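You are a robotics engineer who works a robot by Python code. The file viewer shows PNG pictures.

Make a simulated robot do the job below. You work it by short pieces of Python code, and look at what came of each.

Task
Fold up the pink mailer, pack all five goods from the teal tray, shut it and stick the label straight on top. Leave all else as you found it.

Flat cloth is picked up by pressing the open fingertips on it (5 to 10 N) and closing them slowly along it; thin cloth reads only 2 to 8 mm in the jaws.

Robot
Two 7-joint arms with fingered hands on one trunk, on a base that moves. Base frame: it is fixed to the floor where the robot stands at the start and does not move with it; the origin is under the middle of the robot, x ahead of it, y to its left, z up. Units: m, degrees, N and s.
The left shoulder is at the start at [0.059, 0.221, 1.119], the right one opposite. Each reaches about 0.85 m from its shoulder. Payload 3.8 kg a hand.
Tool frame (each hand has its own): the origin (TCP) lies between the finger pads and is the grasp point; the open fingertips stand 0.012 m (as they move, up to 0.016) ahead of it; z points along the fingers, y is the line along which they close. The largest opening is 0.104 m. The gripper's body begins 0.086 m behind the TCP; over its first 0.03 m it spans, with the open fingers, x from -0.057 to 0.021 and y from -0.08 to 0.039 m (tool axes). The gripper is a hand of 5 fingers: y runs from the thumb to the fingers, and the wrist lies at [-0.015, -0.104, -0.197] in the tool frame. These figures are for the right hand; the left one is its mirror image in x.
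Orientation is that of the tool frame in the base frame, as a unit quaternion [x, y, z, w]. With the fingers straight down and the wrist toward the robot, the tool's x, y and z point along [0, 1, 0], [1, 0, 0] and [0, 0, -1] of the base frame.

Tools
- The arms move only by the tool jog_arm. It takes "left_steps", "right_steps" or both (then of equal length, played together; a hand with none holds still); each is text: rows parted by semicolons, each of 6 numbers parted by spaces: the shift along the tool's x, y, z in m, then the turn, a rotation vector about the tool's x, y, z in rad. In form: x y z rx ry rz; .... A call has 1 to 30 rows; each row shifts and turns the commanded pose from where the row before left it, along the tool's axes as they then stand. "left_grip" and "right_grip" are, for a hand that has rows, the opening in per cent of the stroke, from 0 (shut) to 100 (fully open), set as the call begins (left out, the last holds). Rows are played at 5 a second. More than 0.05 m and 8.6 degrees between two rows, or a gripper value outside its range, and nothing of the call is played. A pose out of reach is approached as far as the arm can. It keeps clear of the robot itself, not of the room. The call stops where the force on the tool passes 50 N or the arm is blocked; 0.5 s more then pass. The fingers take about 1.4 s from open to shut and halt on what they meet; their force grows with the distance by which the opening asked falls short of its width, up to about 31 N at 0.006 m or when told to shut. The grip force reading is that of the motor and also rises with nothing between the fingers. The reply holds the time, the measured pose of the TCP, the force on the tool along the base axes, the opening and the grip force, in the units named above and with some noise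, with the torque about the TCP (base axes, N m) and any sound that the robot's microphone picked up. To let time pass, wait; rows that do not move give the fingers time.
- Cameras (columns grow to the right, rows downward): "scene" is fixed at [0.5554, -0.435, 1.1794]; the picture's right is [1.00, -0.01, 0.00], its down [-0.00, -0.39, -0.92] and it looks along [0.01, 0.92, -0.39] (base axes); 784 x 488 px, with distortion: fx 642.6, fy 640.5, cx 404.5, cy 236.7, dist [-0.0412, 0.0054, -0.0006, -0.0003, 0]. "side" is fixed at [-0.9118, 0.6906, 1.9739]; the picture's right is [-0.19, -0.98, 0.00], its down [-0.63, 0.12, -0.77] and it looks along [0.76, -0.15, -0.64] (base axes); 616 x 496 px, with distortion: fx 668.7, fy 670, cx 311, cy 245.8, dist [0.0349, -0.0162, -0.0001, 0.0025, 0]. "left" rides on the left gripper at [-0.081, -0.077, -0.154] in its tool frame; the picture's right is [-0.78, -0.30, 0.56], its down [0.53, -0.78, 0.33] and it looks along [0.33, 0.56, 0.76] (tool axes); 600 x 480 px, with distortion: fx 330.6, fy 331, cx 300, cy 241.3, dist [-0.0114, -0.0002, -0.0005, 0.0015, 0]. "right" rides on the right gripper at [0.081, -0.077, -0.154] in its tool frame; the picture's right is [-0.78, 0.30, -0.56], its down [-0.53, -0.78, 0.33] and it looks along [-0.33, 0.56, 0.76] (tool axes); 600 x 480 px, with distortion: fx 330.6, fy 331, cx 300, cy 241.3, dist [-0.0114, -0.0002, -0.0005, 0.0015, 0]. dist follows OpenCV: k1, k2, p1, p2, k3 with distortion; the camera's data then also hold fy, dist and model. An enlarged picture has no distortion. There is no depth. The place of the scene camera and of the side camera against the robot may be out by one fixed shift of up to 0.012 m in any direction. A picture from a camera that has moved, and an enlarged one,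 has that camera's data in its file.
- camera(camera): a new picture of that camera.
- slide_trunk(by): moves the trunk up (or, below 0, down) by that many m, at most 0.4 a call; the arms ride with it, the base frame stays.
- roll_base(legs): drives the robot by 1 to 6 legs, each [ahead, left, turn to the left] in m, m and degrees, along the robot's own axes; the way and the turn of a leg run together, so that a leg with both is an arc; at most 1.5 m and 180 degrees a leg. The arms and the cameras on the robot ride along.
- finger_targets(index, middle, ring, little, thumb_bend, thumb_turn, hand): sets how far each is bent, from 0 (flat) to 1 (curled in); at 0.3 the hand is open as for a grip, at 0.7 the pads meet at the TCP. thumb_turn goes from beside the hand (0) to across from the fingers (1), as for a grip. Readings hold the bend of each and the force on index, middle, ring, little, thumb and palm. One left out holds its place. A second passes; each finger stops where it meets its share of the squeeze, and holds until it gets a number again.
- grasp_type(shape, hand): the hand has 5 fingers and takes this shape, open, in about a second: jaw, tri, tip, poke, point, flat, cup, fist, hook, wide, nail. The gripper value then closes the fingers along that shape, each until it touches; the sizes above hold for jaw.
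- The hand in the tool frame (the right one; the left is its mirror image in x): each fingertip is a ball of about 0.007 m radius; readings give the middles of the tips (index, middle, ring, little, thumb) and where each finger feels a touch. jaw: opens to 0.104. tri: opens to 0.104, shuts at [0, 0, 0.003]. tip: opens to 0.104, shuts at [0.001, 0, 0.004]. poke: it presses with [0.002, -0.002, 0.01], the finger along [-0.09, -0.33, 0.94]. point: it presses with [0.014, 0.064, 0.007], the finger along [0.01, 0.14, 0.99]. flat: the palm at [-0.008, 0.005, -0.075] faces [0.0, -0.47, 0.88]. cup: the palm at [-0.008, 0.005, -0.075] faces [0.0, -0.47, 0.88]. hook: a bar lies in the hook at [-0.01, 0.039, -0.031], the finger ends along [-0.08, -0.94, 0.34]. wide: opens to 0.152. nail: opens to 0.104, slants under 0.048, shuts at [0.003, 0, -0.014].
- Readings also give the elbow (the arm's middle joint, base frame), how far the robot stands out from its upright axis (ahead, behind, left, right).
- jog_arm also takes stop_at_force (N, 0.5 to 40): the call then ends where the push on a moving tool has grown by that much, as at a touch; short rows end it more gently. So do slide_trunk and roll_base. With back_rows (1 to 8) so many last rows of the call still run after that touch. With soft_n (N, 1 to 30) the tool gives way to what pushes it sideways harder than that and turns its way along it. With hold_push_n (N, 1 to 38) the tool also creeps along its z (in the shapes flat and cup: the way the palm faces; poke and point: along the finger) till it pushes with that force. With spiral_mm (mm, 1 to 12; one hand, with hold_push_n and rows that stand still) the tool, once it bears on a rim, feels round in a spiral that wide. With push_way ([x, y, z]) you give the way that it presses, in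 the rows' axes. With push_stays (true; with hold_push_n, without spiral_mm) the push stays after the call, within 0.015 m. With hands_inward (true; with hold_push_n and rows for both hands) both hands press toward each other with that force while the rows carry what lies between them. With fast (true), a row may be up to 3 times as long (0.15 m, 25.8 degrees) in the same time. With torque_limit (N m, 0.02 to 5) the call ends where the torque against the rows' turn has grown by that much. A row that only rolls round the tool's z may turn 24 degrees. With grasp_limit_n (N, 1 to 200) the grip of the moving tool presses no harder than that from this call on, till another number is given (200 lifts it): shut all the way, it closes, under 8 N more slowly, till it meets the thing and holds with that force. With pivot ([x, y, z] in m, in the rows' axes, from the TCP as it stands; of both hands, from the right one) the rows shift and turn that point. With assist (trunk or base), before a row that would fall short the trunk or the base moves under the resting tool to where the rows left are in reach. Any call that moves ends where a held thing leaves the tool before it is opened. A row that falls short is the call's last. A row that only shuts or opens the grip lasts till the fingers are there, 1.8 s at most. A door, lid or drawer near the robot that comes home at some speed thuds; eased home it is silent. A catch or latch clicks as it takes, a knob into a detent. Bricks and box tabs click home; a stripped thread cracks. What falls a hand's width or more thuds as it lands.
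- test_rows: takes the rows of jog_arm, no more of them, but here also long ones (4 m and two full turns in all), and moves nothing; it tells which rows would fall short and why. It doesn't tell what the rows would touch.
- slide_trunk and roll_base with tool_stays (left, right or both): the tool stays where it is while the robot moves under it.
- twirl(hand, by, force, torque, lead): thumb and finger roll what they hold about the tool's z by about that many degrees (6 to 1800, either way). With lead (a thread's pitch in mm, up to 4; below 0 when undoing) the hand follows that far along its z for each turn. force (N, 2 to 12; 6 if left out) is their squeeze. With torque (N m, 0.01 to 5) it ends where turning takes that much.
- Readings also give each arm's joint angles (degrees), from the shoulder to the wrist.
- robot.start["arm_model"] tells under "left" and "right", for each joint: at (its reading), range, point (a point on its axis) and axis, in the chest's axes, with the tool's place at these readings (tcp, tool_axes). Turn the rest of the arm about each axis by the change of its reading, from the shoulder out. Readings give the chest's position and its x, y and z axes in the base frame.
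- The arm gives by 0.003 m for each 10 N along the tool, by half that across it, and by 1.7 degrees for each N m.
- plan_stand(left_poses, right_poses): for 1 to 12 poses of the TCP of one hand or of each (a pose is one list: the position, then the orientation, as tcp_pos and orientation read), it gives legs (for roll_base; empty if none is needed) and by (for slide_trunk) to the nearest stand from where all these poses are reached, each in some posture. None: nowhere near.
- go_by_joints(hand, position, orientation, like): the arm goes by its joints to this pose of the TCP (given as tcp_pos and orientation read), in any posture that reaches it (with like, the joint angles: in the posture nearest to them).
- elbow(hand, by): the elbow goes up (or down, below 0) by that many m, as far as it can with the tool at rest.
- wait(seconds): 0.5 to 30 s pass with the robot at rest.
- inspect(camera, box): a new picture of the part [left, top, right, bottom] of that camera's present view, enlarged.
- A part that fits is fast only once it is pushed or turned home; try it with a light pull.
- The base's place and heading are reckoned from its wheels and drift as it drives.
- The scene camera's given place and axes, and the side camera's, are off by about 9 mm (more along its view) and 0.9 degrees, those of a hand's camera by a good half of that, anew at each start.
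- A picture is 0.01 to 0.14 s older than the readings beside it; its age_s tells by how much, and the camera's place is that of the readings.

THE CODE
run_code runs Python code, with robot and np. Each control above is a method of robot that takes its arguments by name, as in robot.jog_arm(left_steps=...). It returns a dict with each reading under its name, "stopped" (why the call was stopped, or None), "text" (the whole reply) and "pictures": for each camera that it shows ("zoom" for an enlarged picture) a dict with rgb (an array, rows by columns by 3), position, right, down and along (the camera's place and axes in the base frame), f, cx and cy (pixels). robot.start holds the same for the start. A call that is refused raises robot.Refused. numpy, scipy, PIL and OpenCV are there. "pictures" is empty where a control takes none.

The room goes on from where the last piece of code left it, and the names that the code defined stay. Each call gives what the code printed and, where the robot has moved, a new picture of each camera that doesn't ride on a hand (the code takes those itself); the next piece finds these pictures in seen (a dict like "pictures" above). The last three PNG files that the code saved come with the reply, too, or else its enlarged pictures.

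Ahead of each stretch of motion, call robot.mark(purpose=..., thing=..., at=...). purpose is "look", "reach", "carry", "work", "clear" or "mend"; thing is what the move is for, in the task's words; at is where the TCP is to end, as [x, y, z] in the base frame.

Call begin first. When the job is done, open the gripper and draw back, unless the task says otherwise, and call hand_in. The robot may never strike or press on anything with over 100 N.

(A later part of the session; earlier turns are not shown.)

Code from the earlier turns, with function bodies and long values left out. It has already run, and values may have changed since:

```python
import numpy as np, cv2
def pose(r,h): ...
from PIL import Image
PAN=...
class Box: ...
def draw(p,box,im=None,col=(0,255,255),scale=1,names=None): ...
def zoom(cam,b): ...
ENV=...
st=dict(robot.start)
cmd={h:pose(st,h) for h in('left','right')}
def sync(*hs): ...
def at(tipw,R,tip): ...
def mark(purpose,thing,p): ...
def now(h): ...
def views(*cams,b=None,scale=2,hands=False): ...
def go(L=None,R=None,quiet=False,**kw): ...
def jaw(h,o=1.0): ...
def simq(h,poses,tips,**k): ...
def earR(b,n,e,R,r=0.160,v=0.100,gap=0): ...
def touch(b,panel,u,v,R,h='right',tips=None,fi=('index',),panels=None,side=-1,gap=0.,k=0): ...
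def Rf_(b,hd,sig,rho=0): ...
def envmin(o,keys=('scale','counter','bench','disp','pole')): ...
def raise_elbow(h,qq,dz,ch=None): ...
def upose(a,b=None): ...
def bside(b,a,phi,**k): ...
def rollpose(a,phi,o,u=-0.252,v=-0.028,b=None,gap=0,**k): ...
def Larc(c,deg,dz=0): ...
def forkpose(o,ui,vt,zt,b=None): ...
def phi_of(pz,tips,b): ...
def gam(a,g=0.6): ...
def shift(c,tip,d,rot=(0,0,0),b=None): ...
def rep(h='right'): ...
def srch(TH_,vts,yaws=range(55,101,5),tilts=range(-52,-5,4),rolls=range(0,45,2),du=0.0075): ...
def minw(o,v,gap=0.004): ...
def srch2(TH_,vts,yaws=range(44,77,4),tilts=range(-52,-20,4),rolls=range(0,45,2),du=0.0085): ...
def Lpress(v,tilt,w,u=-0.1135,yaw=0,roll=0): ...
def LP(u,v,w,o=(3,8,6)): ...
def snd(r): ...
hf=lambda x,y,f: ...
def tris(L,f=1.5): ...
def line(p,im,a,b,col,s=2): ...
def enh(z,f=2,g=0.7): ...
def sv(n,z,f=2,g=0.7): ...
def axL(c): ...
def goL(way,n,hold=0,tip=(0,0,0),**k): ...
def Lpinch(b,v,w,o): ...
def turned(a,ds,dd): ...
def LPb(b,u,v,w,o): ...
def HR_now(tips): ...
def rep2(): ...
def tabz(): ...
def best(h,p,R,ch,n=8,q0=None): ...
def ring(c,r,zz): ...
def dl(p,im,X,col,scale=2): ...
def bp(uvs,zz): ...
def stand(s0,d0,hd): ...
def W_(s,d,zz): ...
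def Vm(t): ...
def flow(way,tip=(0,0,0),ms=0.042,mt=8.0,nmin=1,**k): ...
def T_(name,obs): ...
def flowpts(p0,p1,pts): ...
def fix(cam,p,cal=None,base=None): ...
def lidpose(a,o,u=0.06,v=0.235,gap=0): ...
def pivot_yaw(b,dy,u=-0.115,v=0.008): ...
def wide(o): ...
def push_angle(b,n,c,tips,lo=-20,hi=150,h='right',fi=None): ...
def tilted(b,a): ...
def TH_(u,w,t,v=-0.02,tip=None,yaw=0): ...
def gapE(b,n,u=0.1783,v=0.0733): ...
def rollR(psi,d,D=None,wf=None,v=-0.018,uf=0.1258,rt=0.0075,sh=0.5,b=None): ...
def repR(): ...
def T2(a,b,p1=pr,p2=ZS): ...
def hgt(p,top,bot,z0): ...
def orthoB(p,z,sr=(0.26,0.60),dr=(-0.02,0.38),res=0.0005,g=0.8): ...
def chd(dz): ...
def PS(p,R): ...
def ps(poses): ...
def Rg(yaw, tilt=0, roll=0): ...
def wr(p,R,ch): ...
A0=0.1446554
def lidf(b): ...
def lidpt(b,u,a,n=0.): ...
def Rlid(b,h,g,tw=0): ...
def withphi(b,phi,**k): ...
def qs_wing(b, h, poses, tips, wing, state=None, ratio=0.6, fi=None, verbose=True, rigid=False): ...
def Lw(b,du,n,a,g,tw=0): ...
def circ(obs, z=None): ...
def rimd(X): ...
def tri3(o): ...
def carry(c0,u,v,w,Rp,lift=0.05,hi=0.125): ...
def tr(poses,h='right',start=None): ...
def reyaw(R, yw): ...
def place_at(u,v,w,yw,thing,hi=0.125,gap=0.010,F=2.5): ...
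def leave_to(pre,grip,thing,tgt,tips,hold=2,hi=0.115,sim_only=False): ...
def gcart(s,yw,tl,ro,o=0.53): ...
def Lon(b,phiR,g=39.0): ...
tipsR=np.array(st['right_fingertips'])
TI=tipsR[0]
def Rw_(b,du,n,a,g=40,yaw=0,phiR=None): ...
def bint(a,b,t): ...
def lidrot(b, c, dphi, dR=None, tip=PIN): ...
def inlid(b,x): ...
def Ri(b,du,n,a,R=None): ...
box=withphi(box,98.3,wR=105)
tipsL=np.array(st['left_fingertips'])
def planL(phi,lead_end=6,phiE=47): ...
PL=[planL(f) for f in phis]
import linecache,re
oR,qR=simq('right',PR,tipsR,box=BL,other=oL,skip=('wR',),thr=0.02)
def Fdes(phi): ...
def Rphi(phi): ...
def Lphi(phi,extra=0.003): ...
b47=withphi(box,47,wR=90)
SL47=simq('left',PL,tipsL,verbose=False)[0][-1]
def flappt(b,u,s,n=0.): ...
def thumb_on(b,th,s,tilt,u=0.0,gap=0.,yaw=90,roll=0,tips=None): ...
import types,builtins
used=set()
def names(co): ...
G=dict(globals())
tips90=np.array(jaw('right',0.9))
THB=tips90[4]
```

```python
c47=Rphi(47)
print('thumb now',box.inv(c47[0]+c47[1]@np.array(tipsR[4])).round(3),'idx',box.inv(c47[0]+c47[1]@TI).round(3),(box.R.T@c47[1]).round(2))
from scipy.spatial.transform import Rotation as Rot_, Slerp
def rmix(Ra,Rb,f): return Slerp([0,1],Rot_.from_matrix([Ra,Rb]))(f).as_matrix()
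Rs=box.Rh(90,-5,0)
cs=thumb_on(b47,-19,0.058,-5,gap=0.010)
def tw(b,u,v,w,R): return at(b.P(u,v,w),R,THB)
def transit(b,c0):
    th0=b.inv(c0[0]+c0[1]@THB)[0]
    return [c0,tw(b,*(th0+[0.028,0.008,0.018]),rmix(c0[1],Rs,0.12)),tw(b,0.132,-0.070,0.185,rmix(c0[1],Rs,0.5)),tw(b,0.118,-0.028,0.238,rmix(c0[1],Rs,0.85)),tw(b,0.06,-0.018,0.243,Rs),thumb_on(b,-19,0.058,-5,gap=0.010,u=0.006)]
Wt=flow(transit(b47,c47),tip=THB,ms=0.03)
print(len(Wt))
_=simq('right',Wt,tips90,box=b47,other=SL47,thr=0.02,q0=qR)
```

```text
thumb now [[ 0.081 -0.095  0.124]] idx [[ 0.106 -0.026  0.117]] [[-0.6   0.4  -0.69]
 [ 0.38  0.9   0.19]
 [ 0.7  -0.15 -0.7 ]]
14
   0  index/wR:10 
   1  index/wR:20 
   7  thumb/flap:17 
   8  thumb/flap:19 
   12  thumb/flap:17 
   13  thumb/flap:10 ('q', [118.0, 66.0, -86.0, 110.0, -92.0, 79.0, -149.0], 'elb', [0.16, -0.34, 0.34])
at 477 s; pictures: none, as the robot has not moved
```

```python
ph=[56.5,52.5,48.5,45.5]
r=go(L=[Lphi(f,0.003) for f in ph],R=[Rphi(f+0.7) for f in ph])
print('F L box',(box.R.T@np.array(st['left_wrist_force'])).round(1),'R',(box.R.T@np.array(st['right_wrist_force'])).round(1))
V=views('right','left',b=withphi(box,46.5))
z=zoom('scene',(280,80,640,380)); sv('z_scene.png',z)
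```

```text
t 478.2 stopped: None
  left {'tcp_pos': [0.578, 0.2727, 0.9423], 'wrist_force': [1.5, 5.0, 8.7], 'torque': [0.28, -0.11, 0.0], 'width': 0.0001, 'finger forces': [18.4, 12.0, 4.6, 0.1, 25.6, 0.0]}
  right {'tcp_pos': [0.6646, 0.0958, 0.9402], 'wrist_force': [1.6, -1.8, -0.4], 'torque': [-0.01, 0.0, -0.06], 'width': 0.0573, 'finger forces': [1.5, 0.1, 0.0, 0.0, 0.1, 0.1]}
  + left_touch [[-0.0074, 0.0012, 0.0044], [0.0109, -0.0014, 0.0062], [0.0277, -0.0037, 0.0], None, [-0.0083, -0.0071, 0.0025]]
  + right_touch [[0.0102, 0.0376, 0.0117], None, None, None, None]
  + left joints allow a turn about the tool's z of [190.0, -130.0]
  + right joints allow a turn about the tool's z of [180.0, -10.0]
  err left [-0.9 -2.5 -9.7] 0.8 elbow [0.1637, 0.5036, 1.034] [84.0, 18.8, -107.4, 111.3, -34.7, -72.8, 134.8]
  err right [ 0.7  0.7 -3.6] 0.7 elbow [0.434, -0.3114, 1.1063] [108.4, 104.3, -103.3, 114.5, -63.8, 43.8, -154.4]
F L box [-1.7  4.9  8.7] R [ 2.4 -0.5 -0.4]
at 478 s; pictures: scene, side, v_right.png, v_left.png, z_scene.png
```

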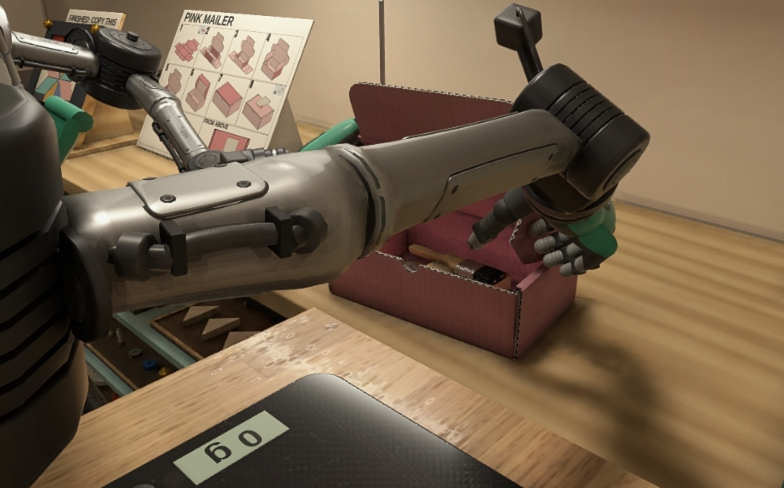

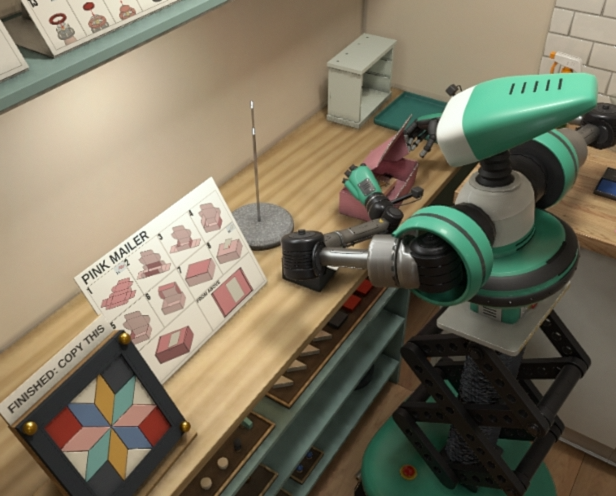

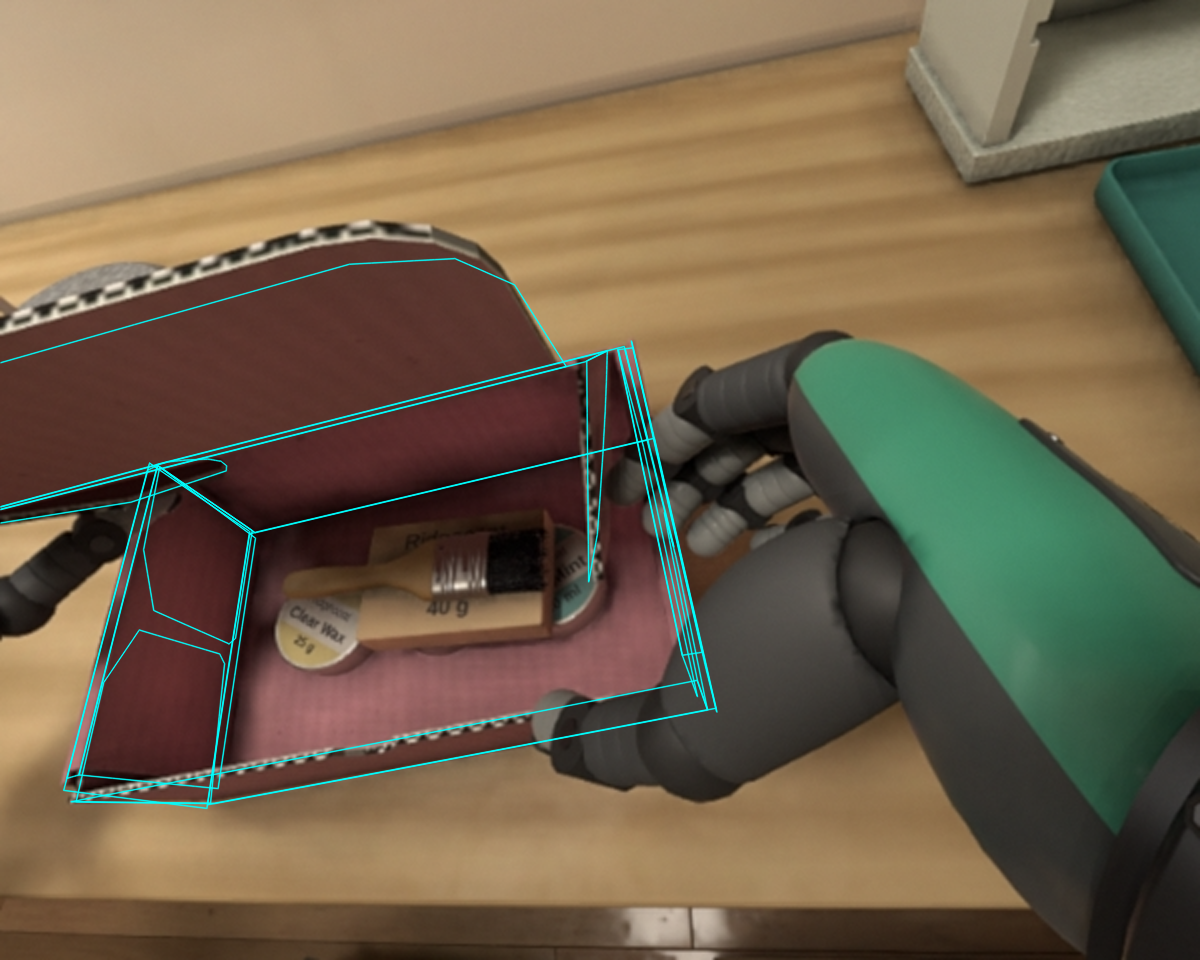

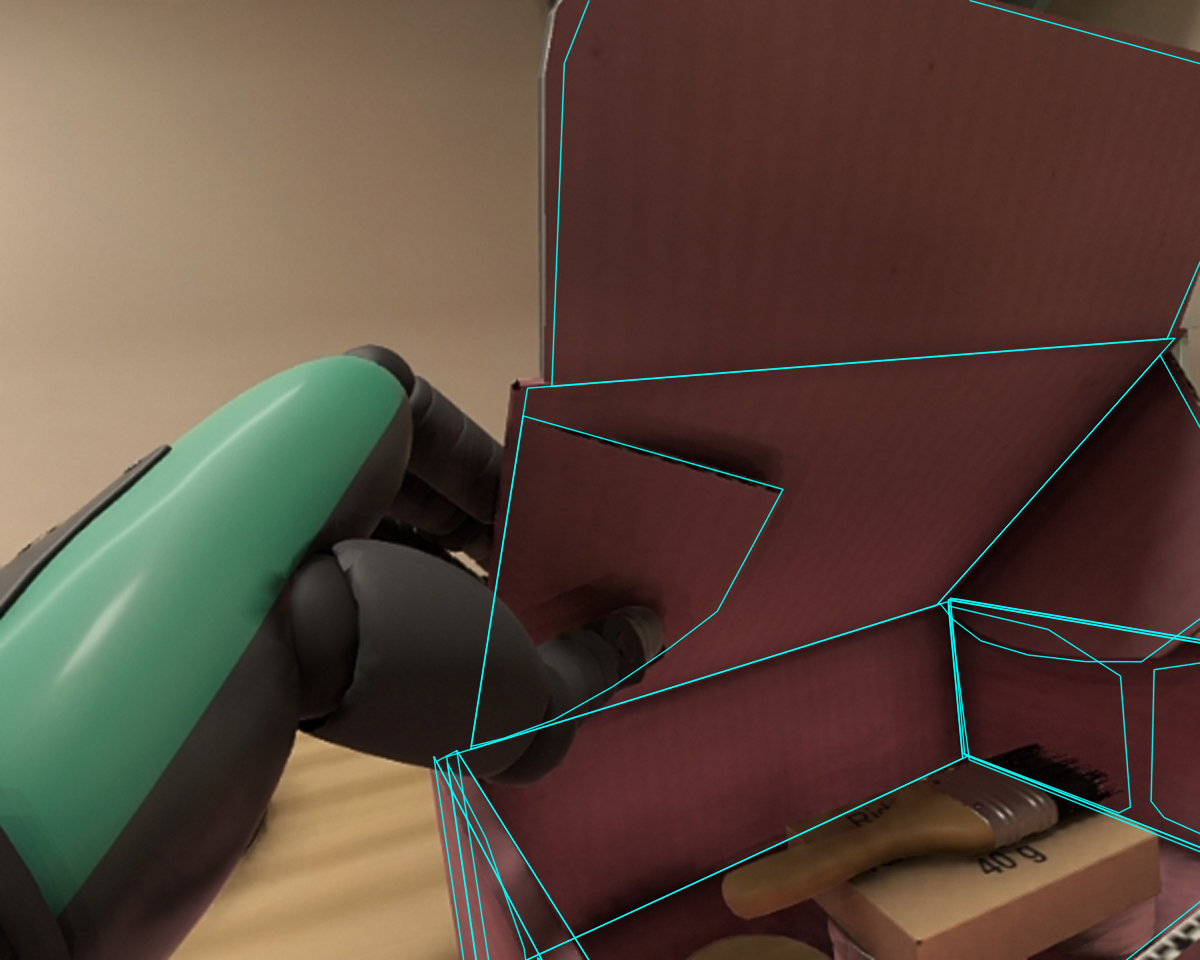

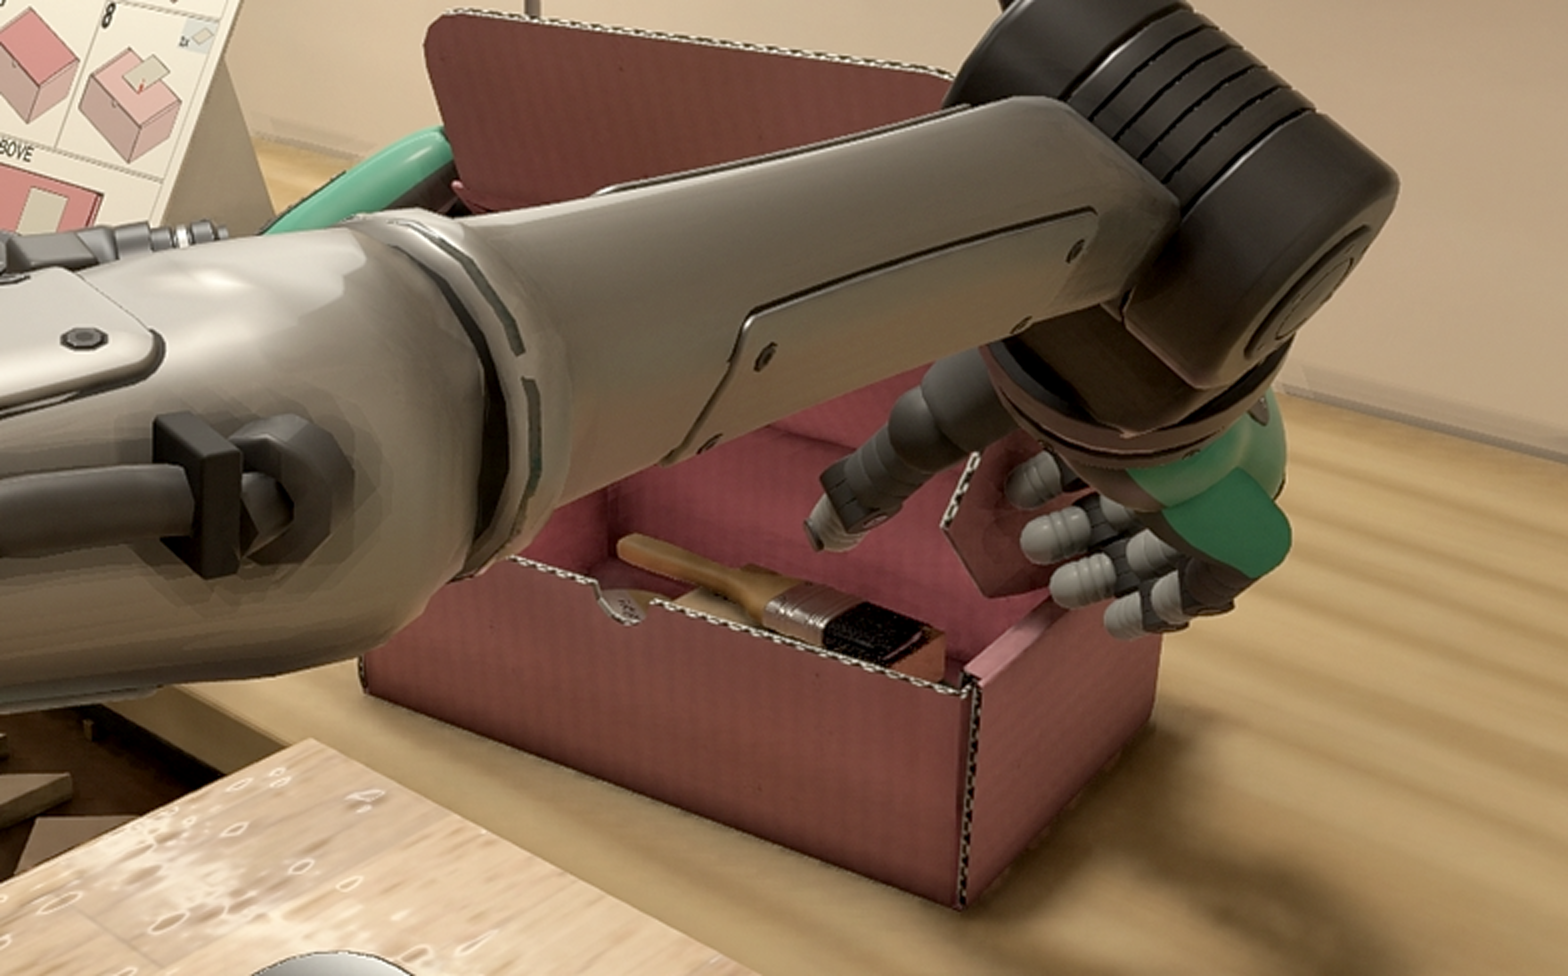

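```python
for f in (46.5,48):
    b_=withphi(box,f,wR=90)
    R_,t_=b_.T('wR'); 
    print(f,[ (box.inv(b_.pt('wR',x,y,0))[0][1:]*1000).round(0).tolist() for x,y in np.array(PAN['wR'][-1] if isinstance(PAN['wR'],tuple) else PAN['wR']['poly'] if isinstance(PAN['wR'],dict) else PAN['wR'])] if False else '')
print(type(PAN),PAN['wR'],PAN['flap'])
for i,(f,fl) in enumerate([(47.3,-21)]):
    b_=withphi(box,f,flap=fl)
    Image.fromarray(draw(z,b_,scale=2)).save('a%d.png'%i)
    Image.fromarray(draw(V['right'],b_,scale=2)).save('b%d.png'%i)
    zs=zoom('side',(300,95,445,245)); Image.fromarray(draw(zs,b_,scale=2)).save('c%d.png'%i)
```

```text
46.5 
48 
<class 'dict'> ('lid', (0.10696349999999999, 0.0), (0, -1, 0), array([[0.107 , 0.1467],
       [0.1172, 0.1482],
       [0.1324, 0.1548],
       [0.1487, 0.1701],
       [0.163 , 0.1885],
       [0.1732, 0.2048],
       [0.1732, 0.2537],
       [0.107 , 0.2771]])) ('lid', (0.0, 0.2831986), (1, 0, 0), array([[-0.1024,  0.2832],
       [ 0.1024,  0.2832],
       [ 0.1024,  0.3321],
       [ 0.0968,  0.3453],
       [ 0.0835,  0.3515],
       [-0.0835,  0.3515],
       [-0.0968,  0.3453],
       [-0.1024,  0.3321]]))
at 478 s; pictures: a0.png, b0.png, c0.png
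```

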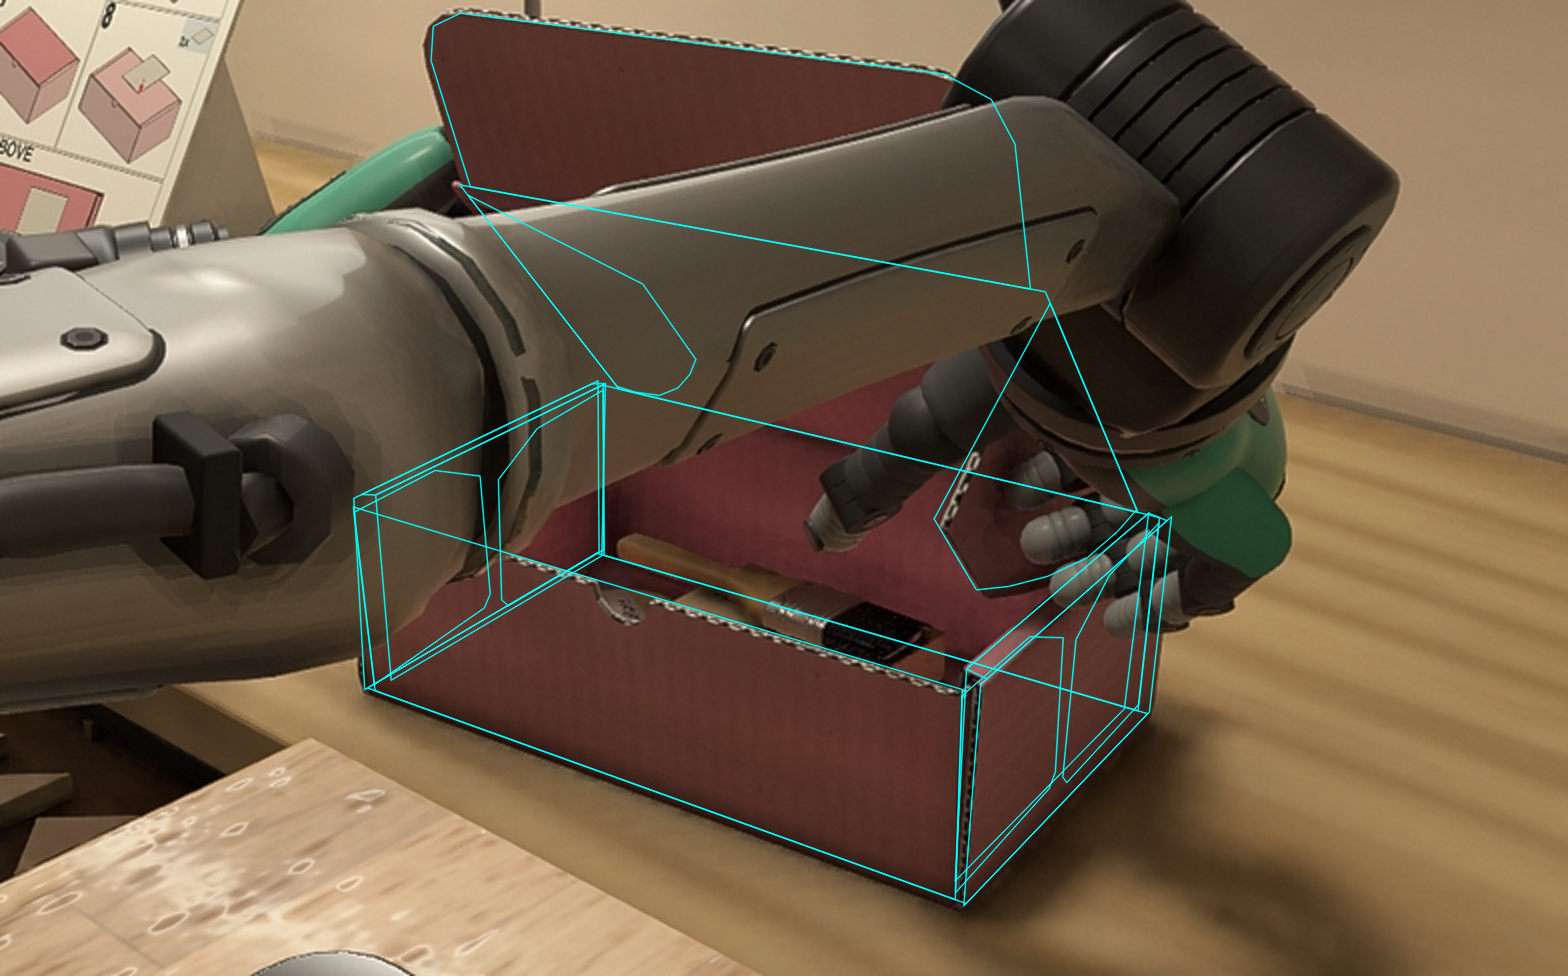

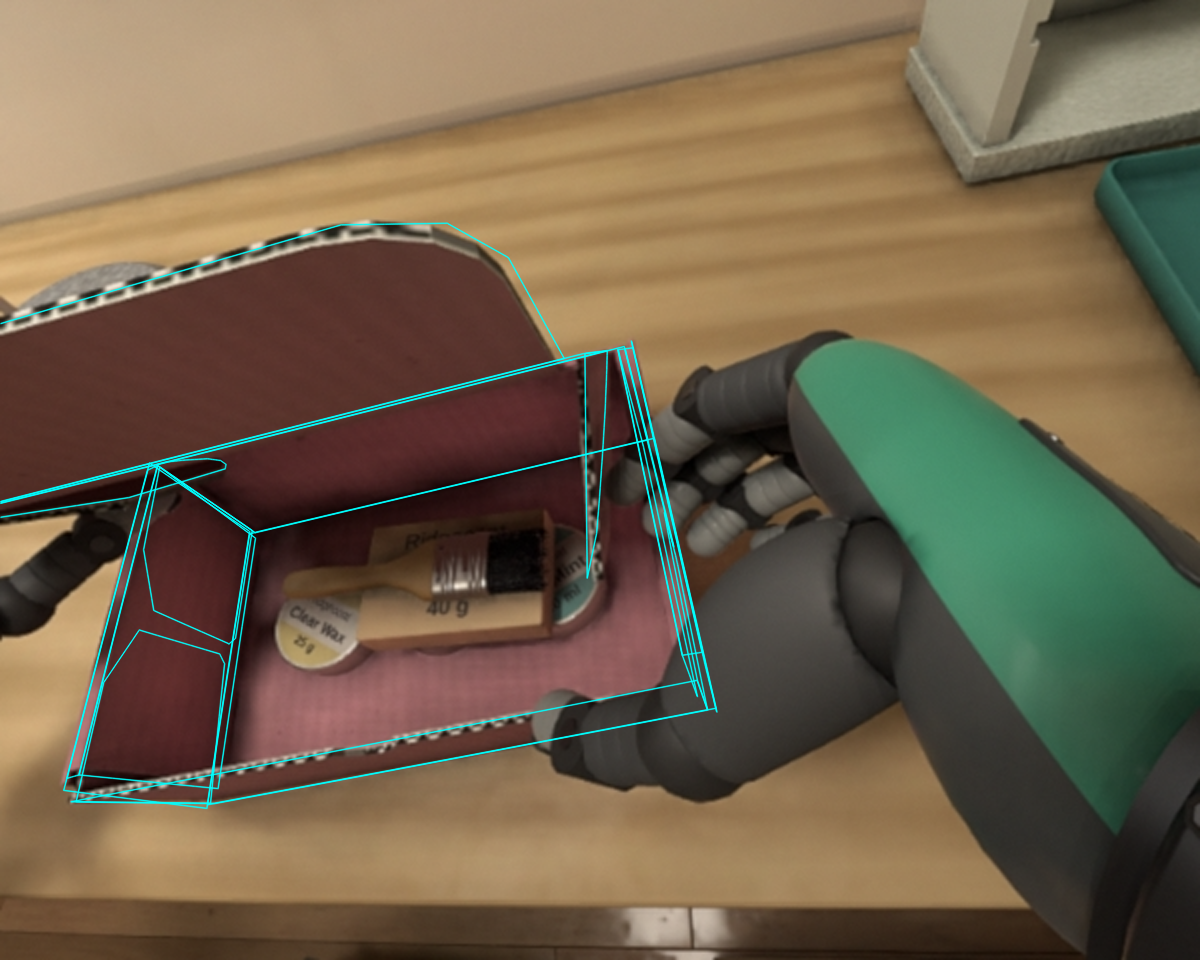

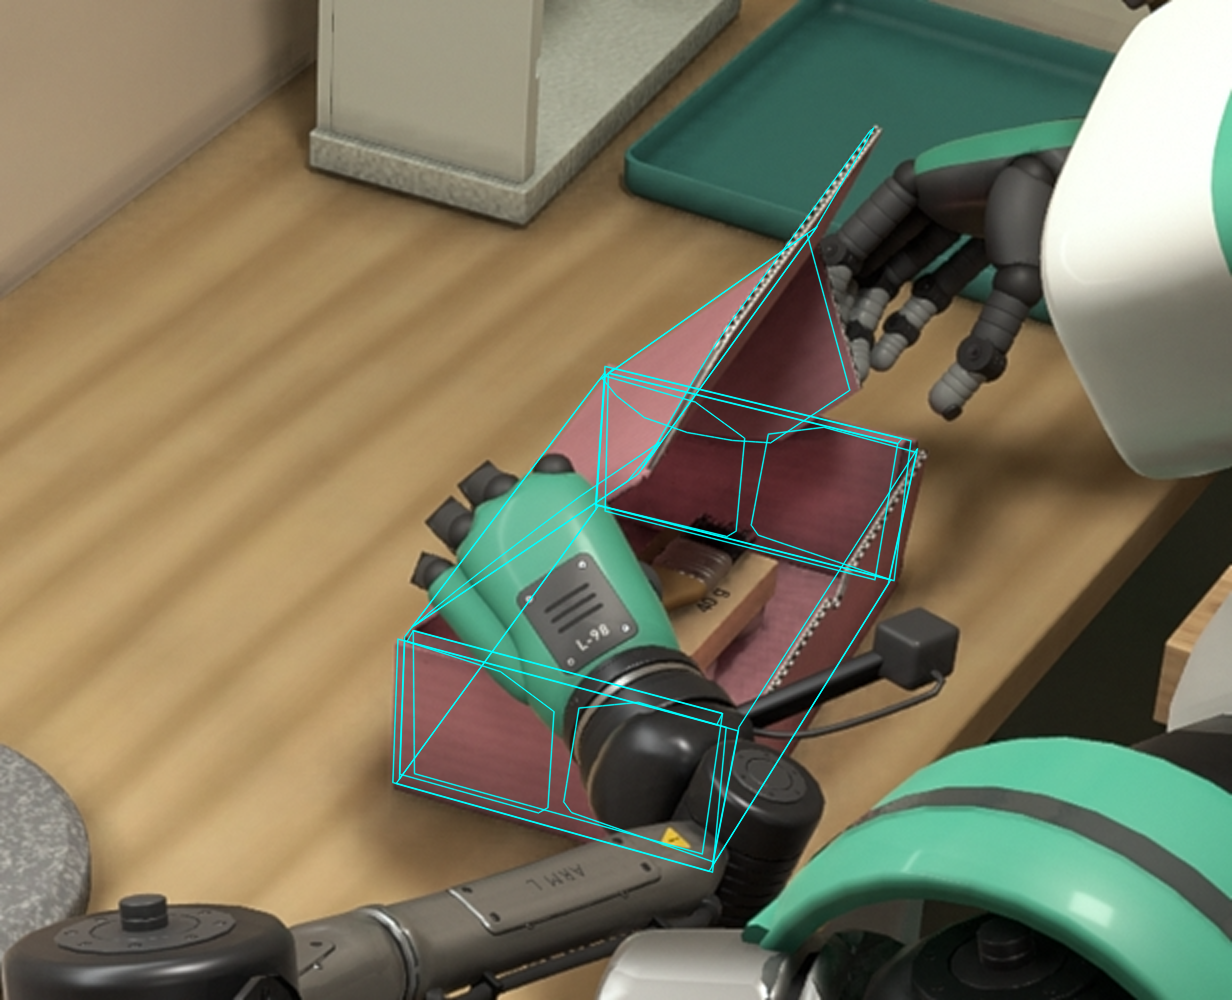

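```python
box=withphi(box,47,flap=-20.5,wR=90); box.c=box.c+box.R@np.array([0.0,-0.001,0])
pR,RR=pose(st,'right'); cmd['right']=(pR-np.array(st['right_wrist_force'])*0.0004,cmd['right'][1])
wy=transit(box,cmd['right']); wy[-1]=thumb_on(box,-20.5,0.058,-5,gap=0.008,u=0.004)
Wt=flow(wy,tip=THB,ms=0.03)
SLn=now('left')
_=simq('right',Wt,tips90,box=box,other=SLn,thr=0.015)
print(tr(Wt,'right'))
mark('reach','front flap of the pink mailer',Wt[-1][0])
r=go(R=Wt,right_grip=90)
print('F L box',(box.R.T@np.array(st['left_wrist_force'])).round(1),'R',(box.R.T@np.array(st['right_wrist_force'])).round(1))
V=views('right','left',b=box)
z=zoom('scene',(280,80,640,380)); Image.fromarray(draw(z,box,scale=2)).save('z_scene.png')
```

```text
0  index/wR:9 
   12  thumb/flap:14 
   13  thumb/flap:8 ('q', [122.0, 66.0, -91.0, 110.0, -91.0, 77.0, -149.0], 'elb', [0.16, -0.34, 0.35])
OK
t 482.1 stopped: None
  left {'tcp_pos': [0.5782, 0.2725, 0.9426], 'wrist_force': [2.0, 2.9, 8.5], 'torque': [0.41, -0.1, -0.15], 'width': 0.0001, 'finger forces': [16.4, 10.8, 7.4, 0.1, 26.8, 0.0]}
  right {'tcp_pos': [0.6398, 0.2212, 1.0628], 'wrist_force': [0.5, -0.3, 0.7], 'torque': [0.02, -0.04, 0.03], 'width': 0.0937, 'finger forces': [0.1, 0.1, 0.0, 0.1, 0.0, 0.0]}
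  + left_touch [[-0.0071, 0.0009, 0.0053], [0.0114, -0.0015, 0.0059], [0.0281, -0.0048, -0.0002], None, [-0.0079, -0.0078, 0.0025]]
  + right joints allow a turn about the tool's z of [140.0, -10.0]
  err right [0.8 0.3 3.9] 0.2 elbow [0.5488, -0.1659, 1.1724] [121.4, 66.1, -90.1, 109.8, -91.2, 77.7, -148.7]
F L box [-0.1  3.5  8.5] R [0.6 0.1 0.7]
at 482 s; pictures: scene, side, v_right.png, v_left.png, z_scene.png
```

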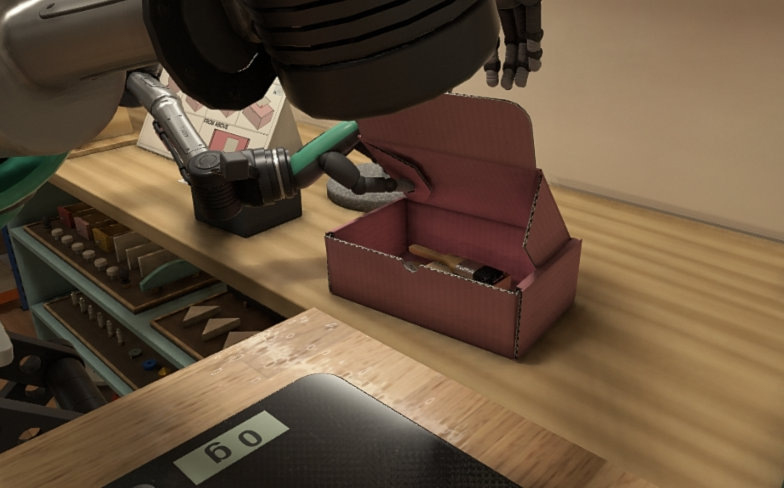

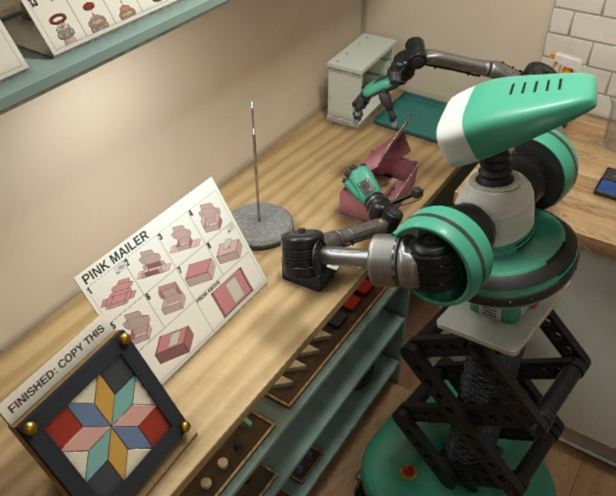

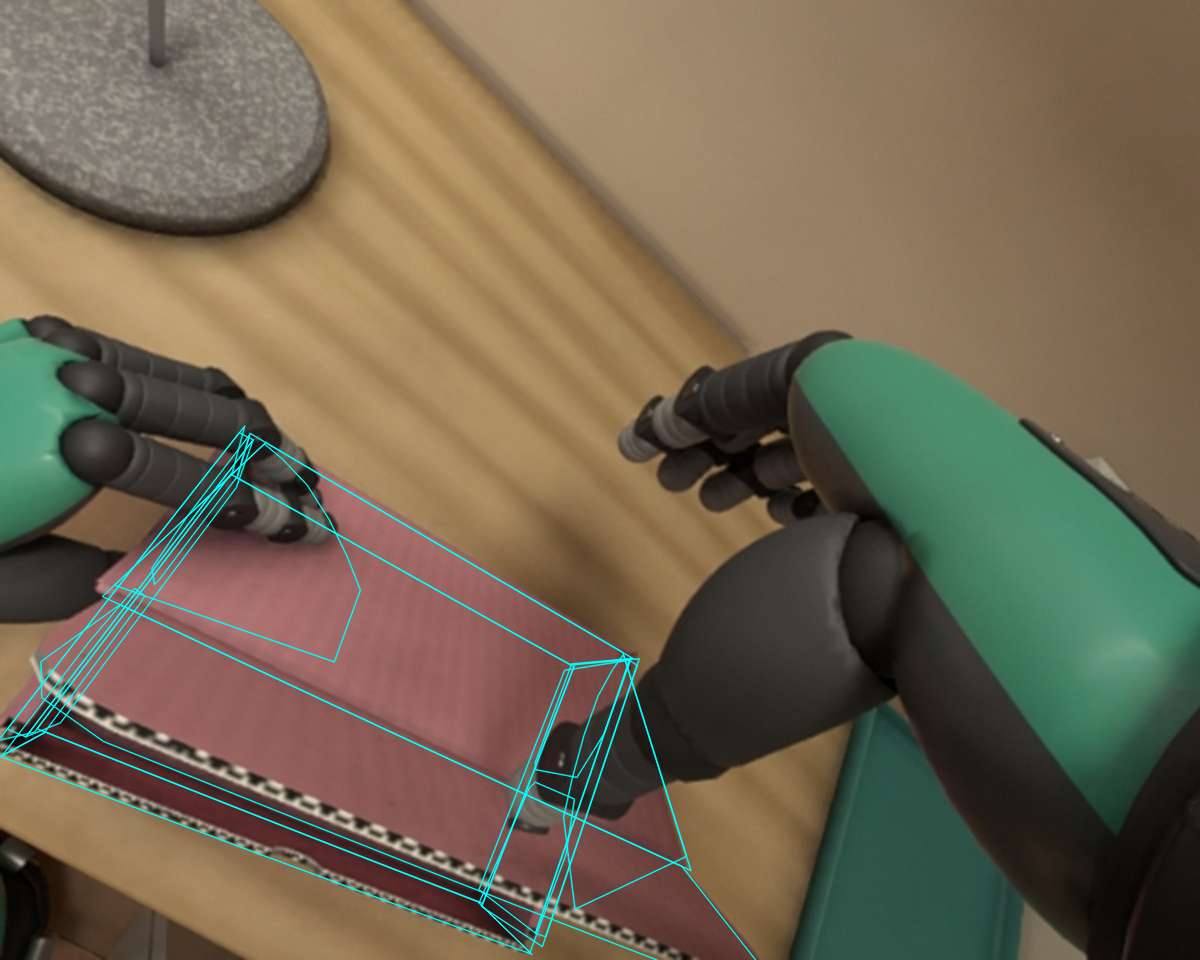

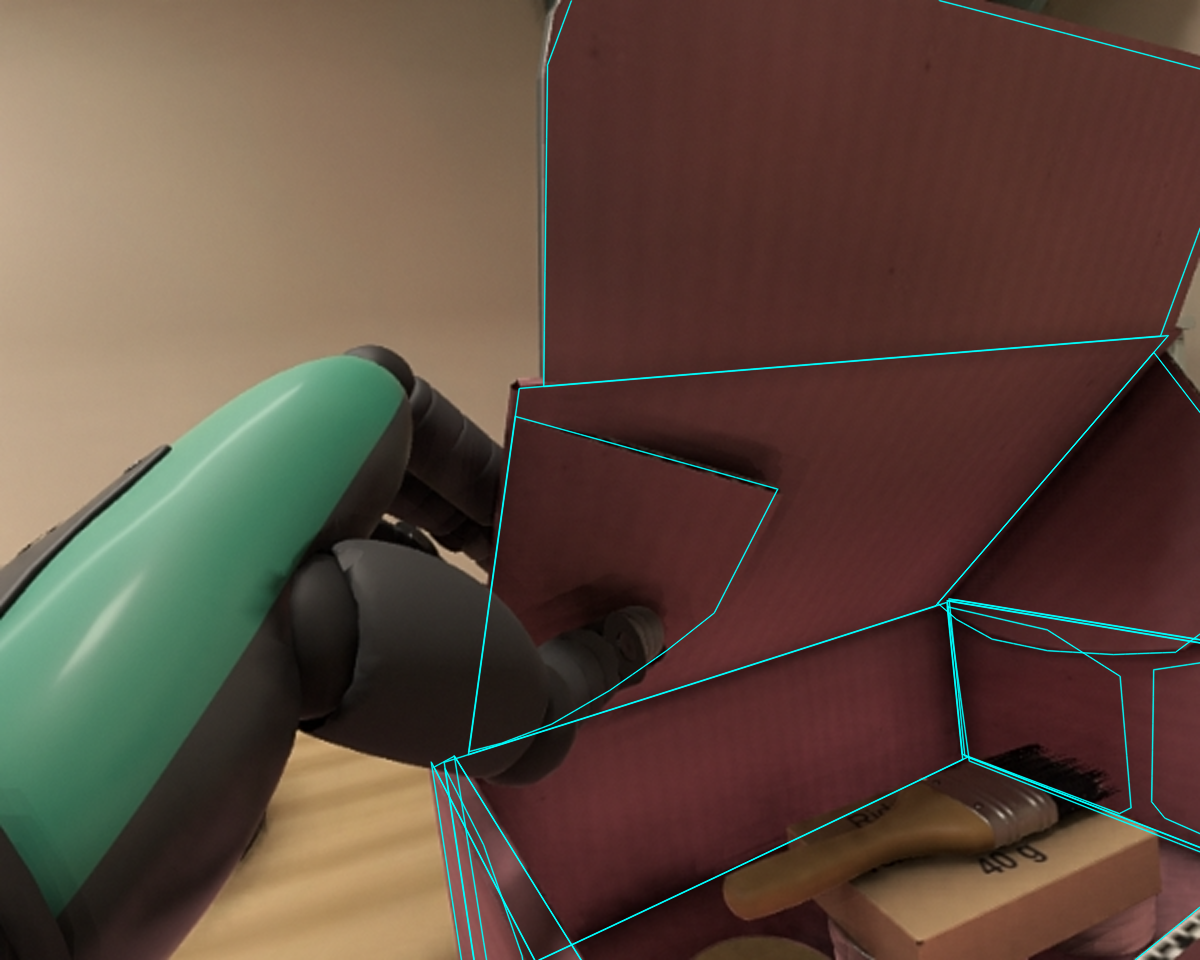

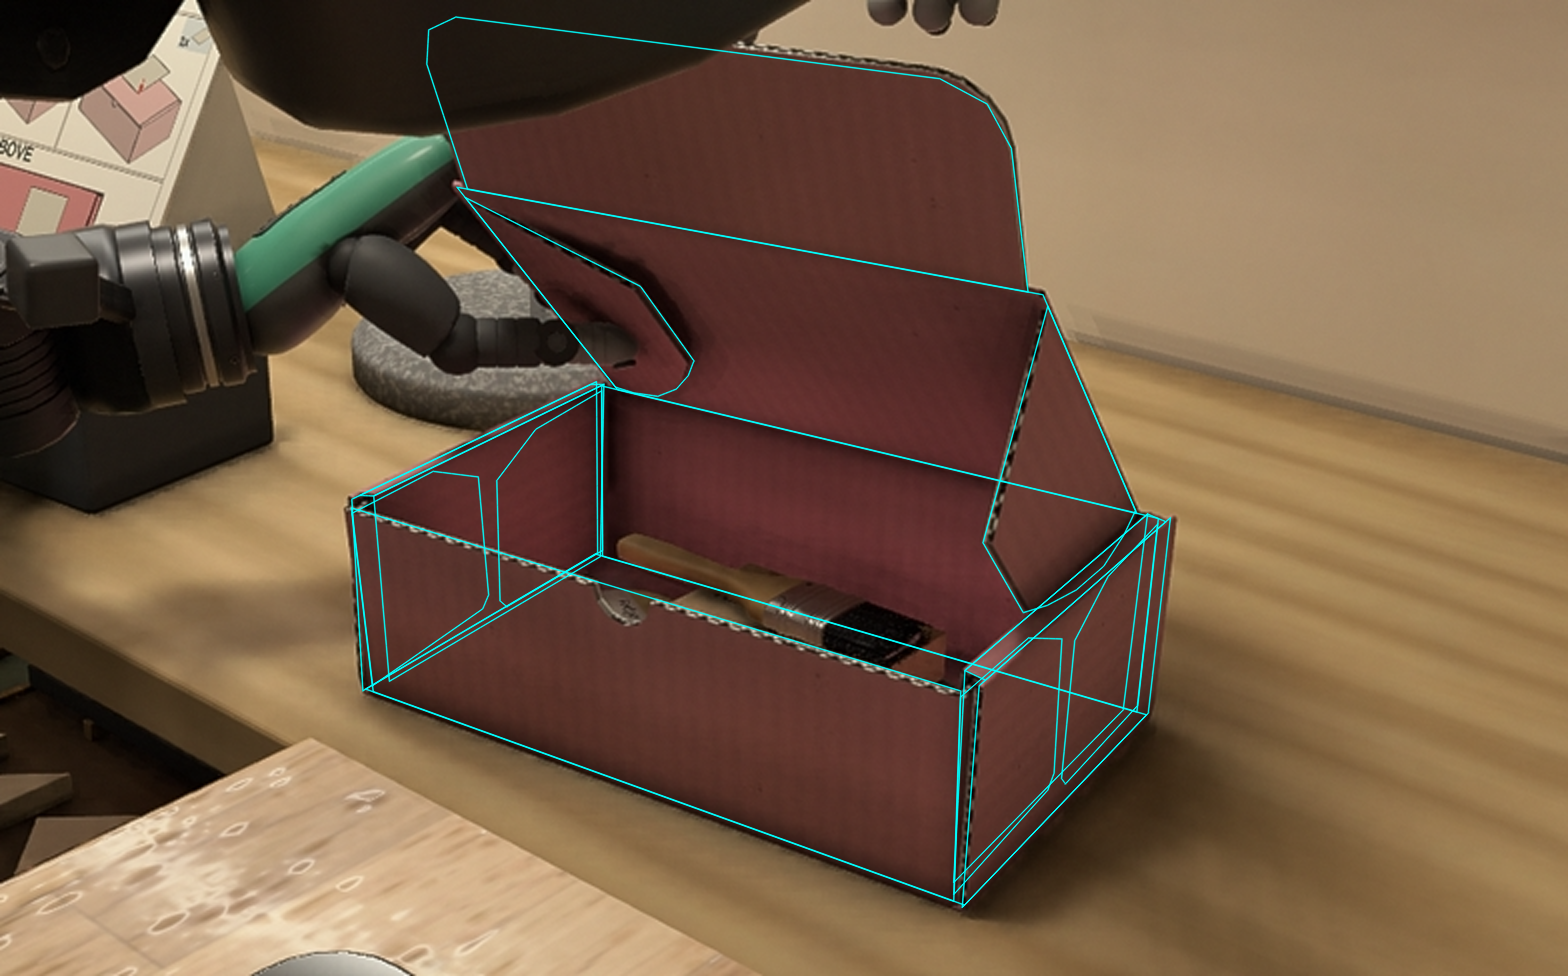

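```python
sync('right')
tips90=np.array(st['right_fingertips']); THB=tips90[4]; print(tips90)
box=withphi(box,47.3,flap=-21)
key_th=[-21,0,25,50,75,90,105]; key_s=[0.057,0.057,0.056,0.053,0.049,0.046,0.042]; key_t=[-5,-5,-5,-5,-7,-11,-17]
def sweep(b,th,u=0.004,dg=0): return thumb_on(b,th,np.interp(th,key_th,key_s),np.interp(th,key_th,key_t),u=u,gap=dg)
Ws=[sweep(box,t) for t in(-24,-17,-8,3,14,24,30)]
mark('work','front flap of the pink mailer',sweep(box,105)[0])
r=go(R=Ws)
print('F L box',(box.R.T@np.array(st['left_wrist_force'])).round(1),'R',(box.R.T@np.array(st['right_wrist_force'])).round(1))
b_=box.copy(flap=29)
V=views('right',b=b_)
z=zoom('scene',(280,80,640,380)); Image.fromarray(draw(z,b_,scale=2)).save('z_scene.png')
zs=zoom('side',(300,85,445,235)); Image.fromarray(draw(zs,b_,scale=2)).save('z_side.png')
```

```text
[[ 0.0059  0.0542  0.0039]
 [-0.0108  0.0547  0.0039]
 [-0.0268  0.055   0.0004]
 [-0.0412  0.0524 -0.0163]
 [-0.001  -0.055   0.0029]]
t 484.0 stopped: None
  left {'tcp_pos': [0.5757, 0.2692, 0.94], 'wrist_force': [-1.6, -0.2, 2.5], 'torque': [0.34, -0.09, -0.21], 'width': 0.0001, 'finger forces': [14.4, 9.8, 6.0, 0.0, 29.5, 0.0]}
  right {'tcp_pos': [0.6114, 0.1855, 1.0251], 'wrist_force': [0.9, 1.9, 2.2], 'torque': [-0.07, 0.07, -0.03], 'width': 0.0929, 'finger forces': [0.0, 0.0, 0.0, 0.1, 2.2, 0.0]}
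  + left_touch [[-0.0069, -0.0003, 0.004], [0.011, -0.0032, 0.0048], [0.0267, -0.0032, -0.0007], None, [-0.0083, -0.0085, 0.0017]]
  + right_touch [None, None, None, None, [0.0033, -0.0635, 0.0077]]
  + right joints allow a turn about the tool's z of [330.0, -20.0]
  err right [-0.9 -0.4  0.6] 0.2 elbow [0.5327, -0.2102, 1.1501] [118.6, 75.9, -90.5, 122.1, -94.0, 75.5, -146.1]
F L box [-1.2 -1.1  2.5] R [-0.4  2.1  2.2]
at 484 s; pictures: scene, side, v_right.png, z_scene.png, z_side.png
```

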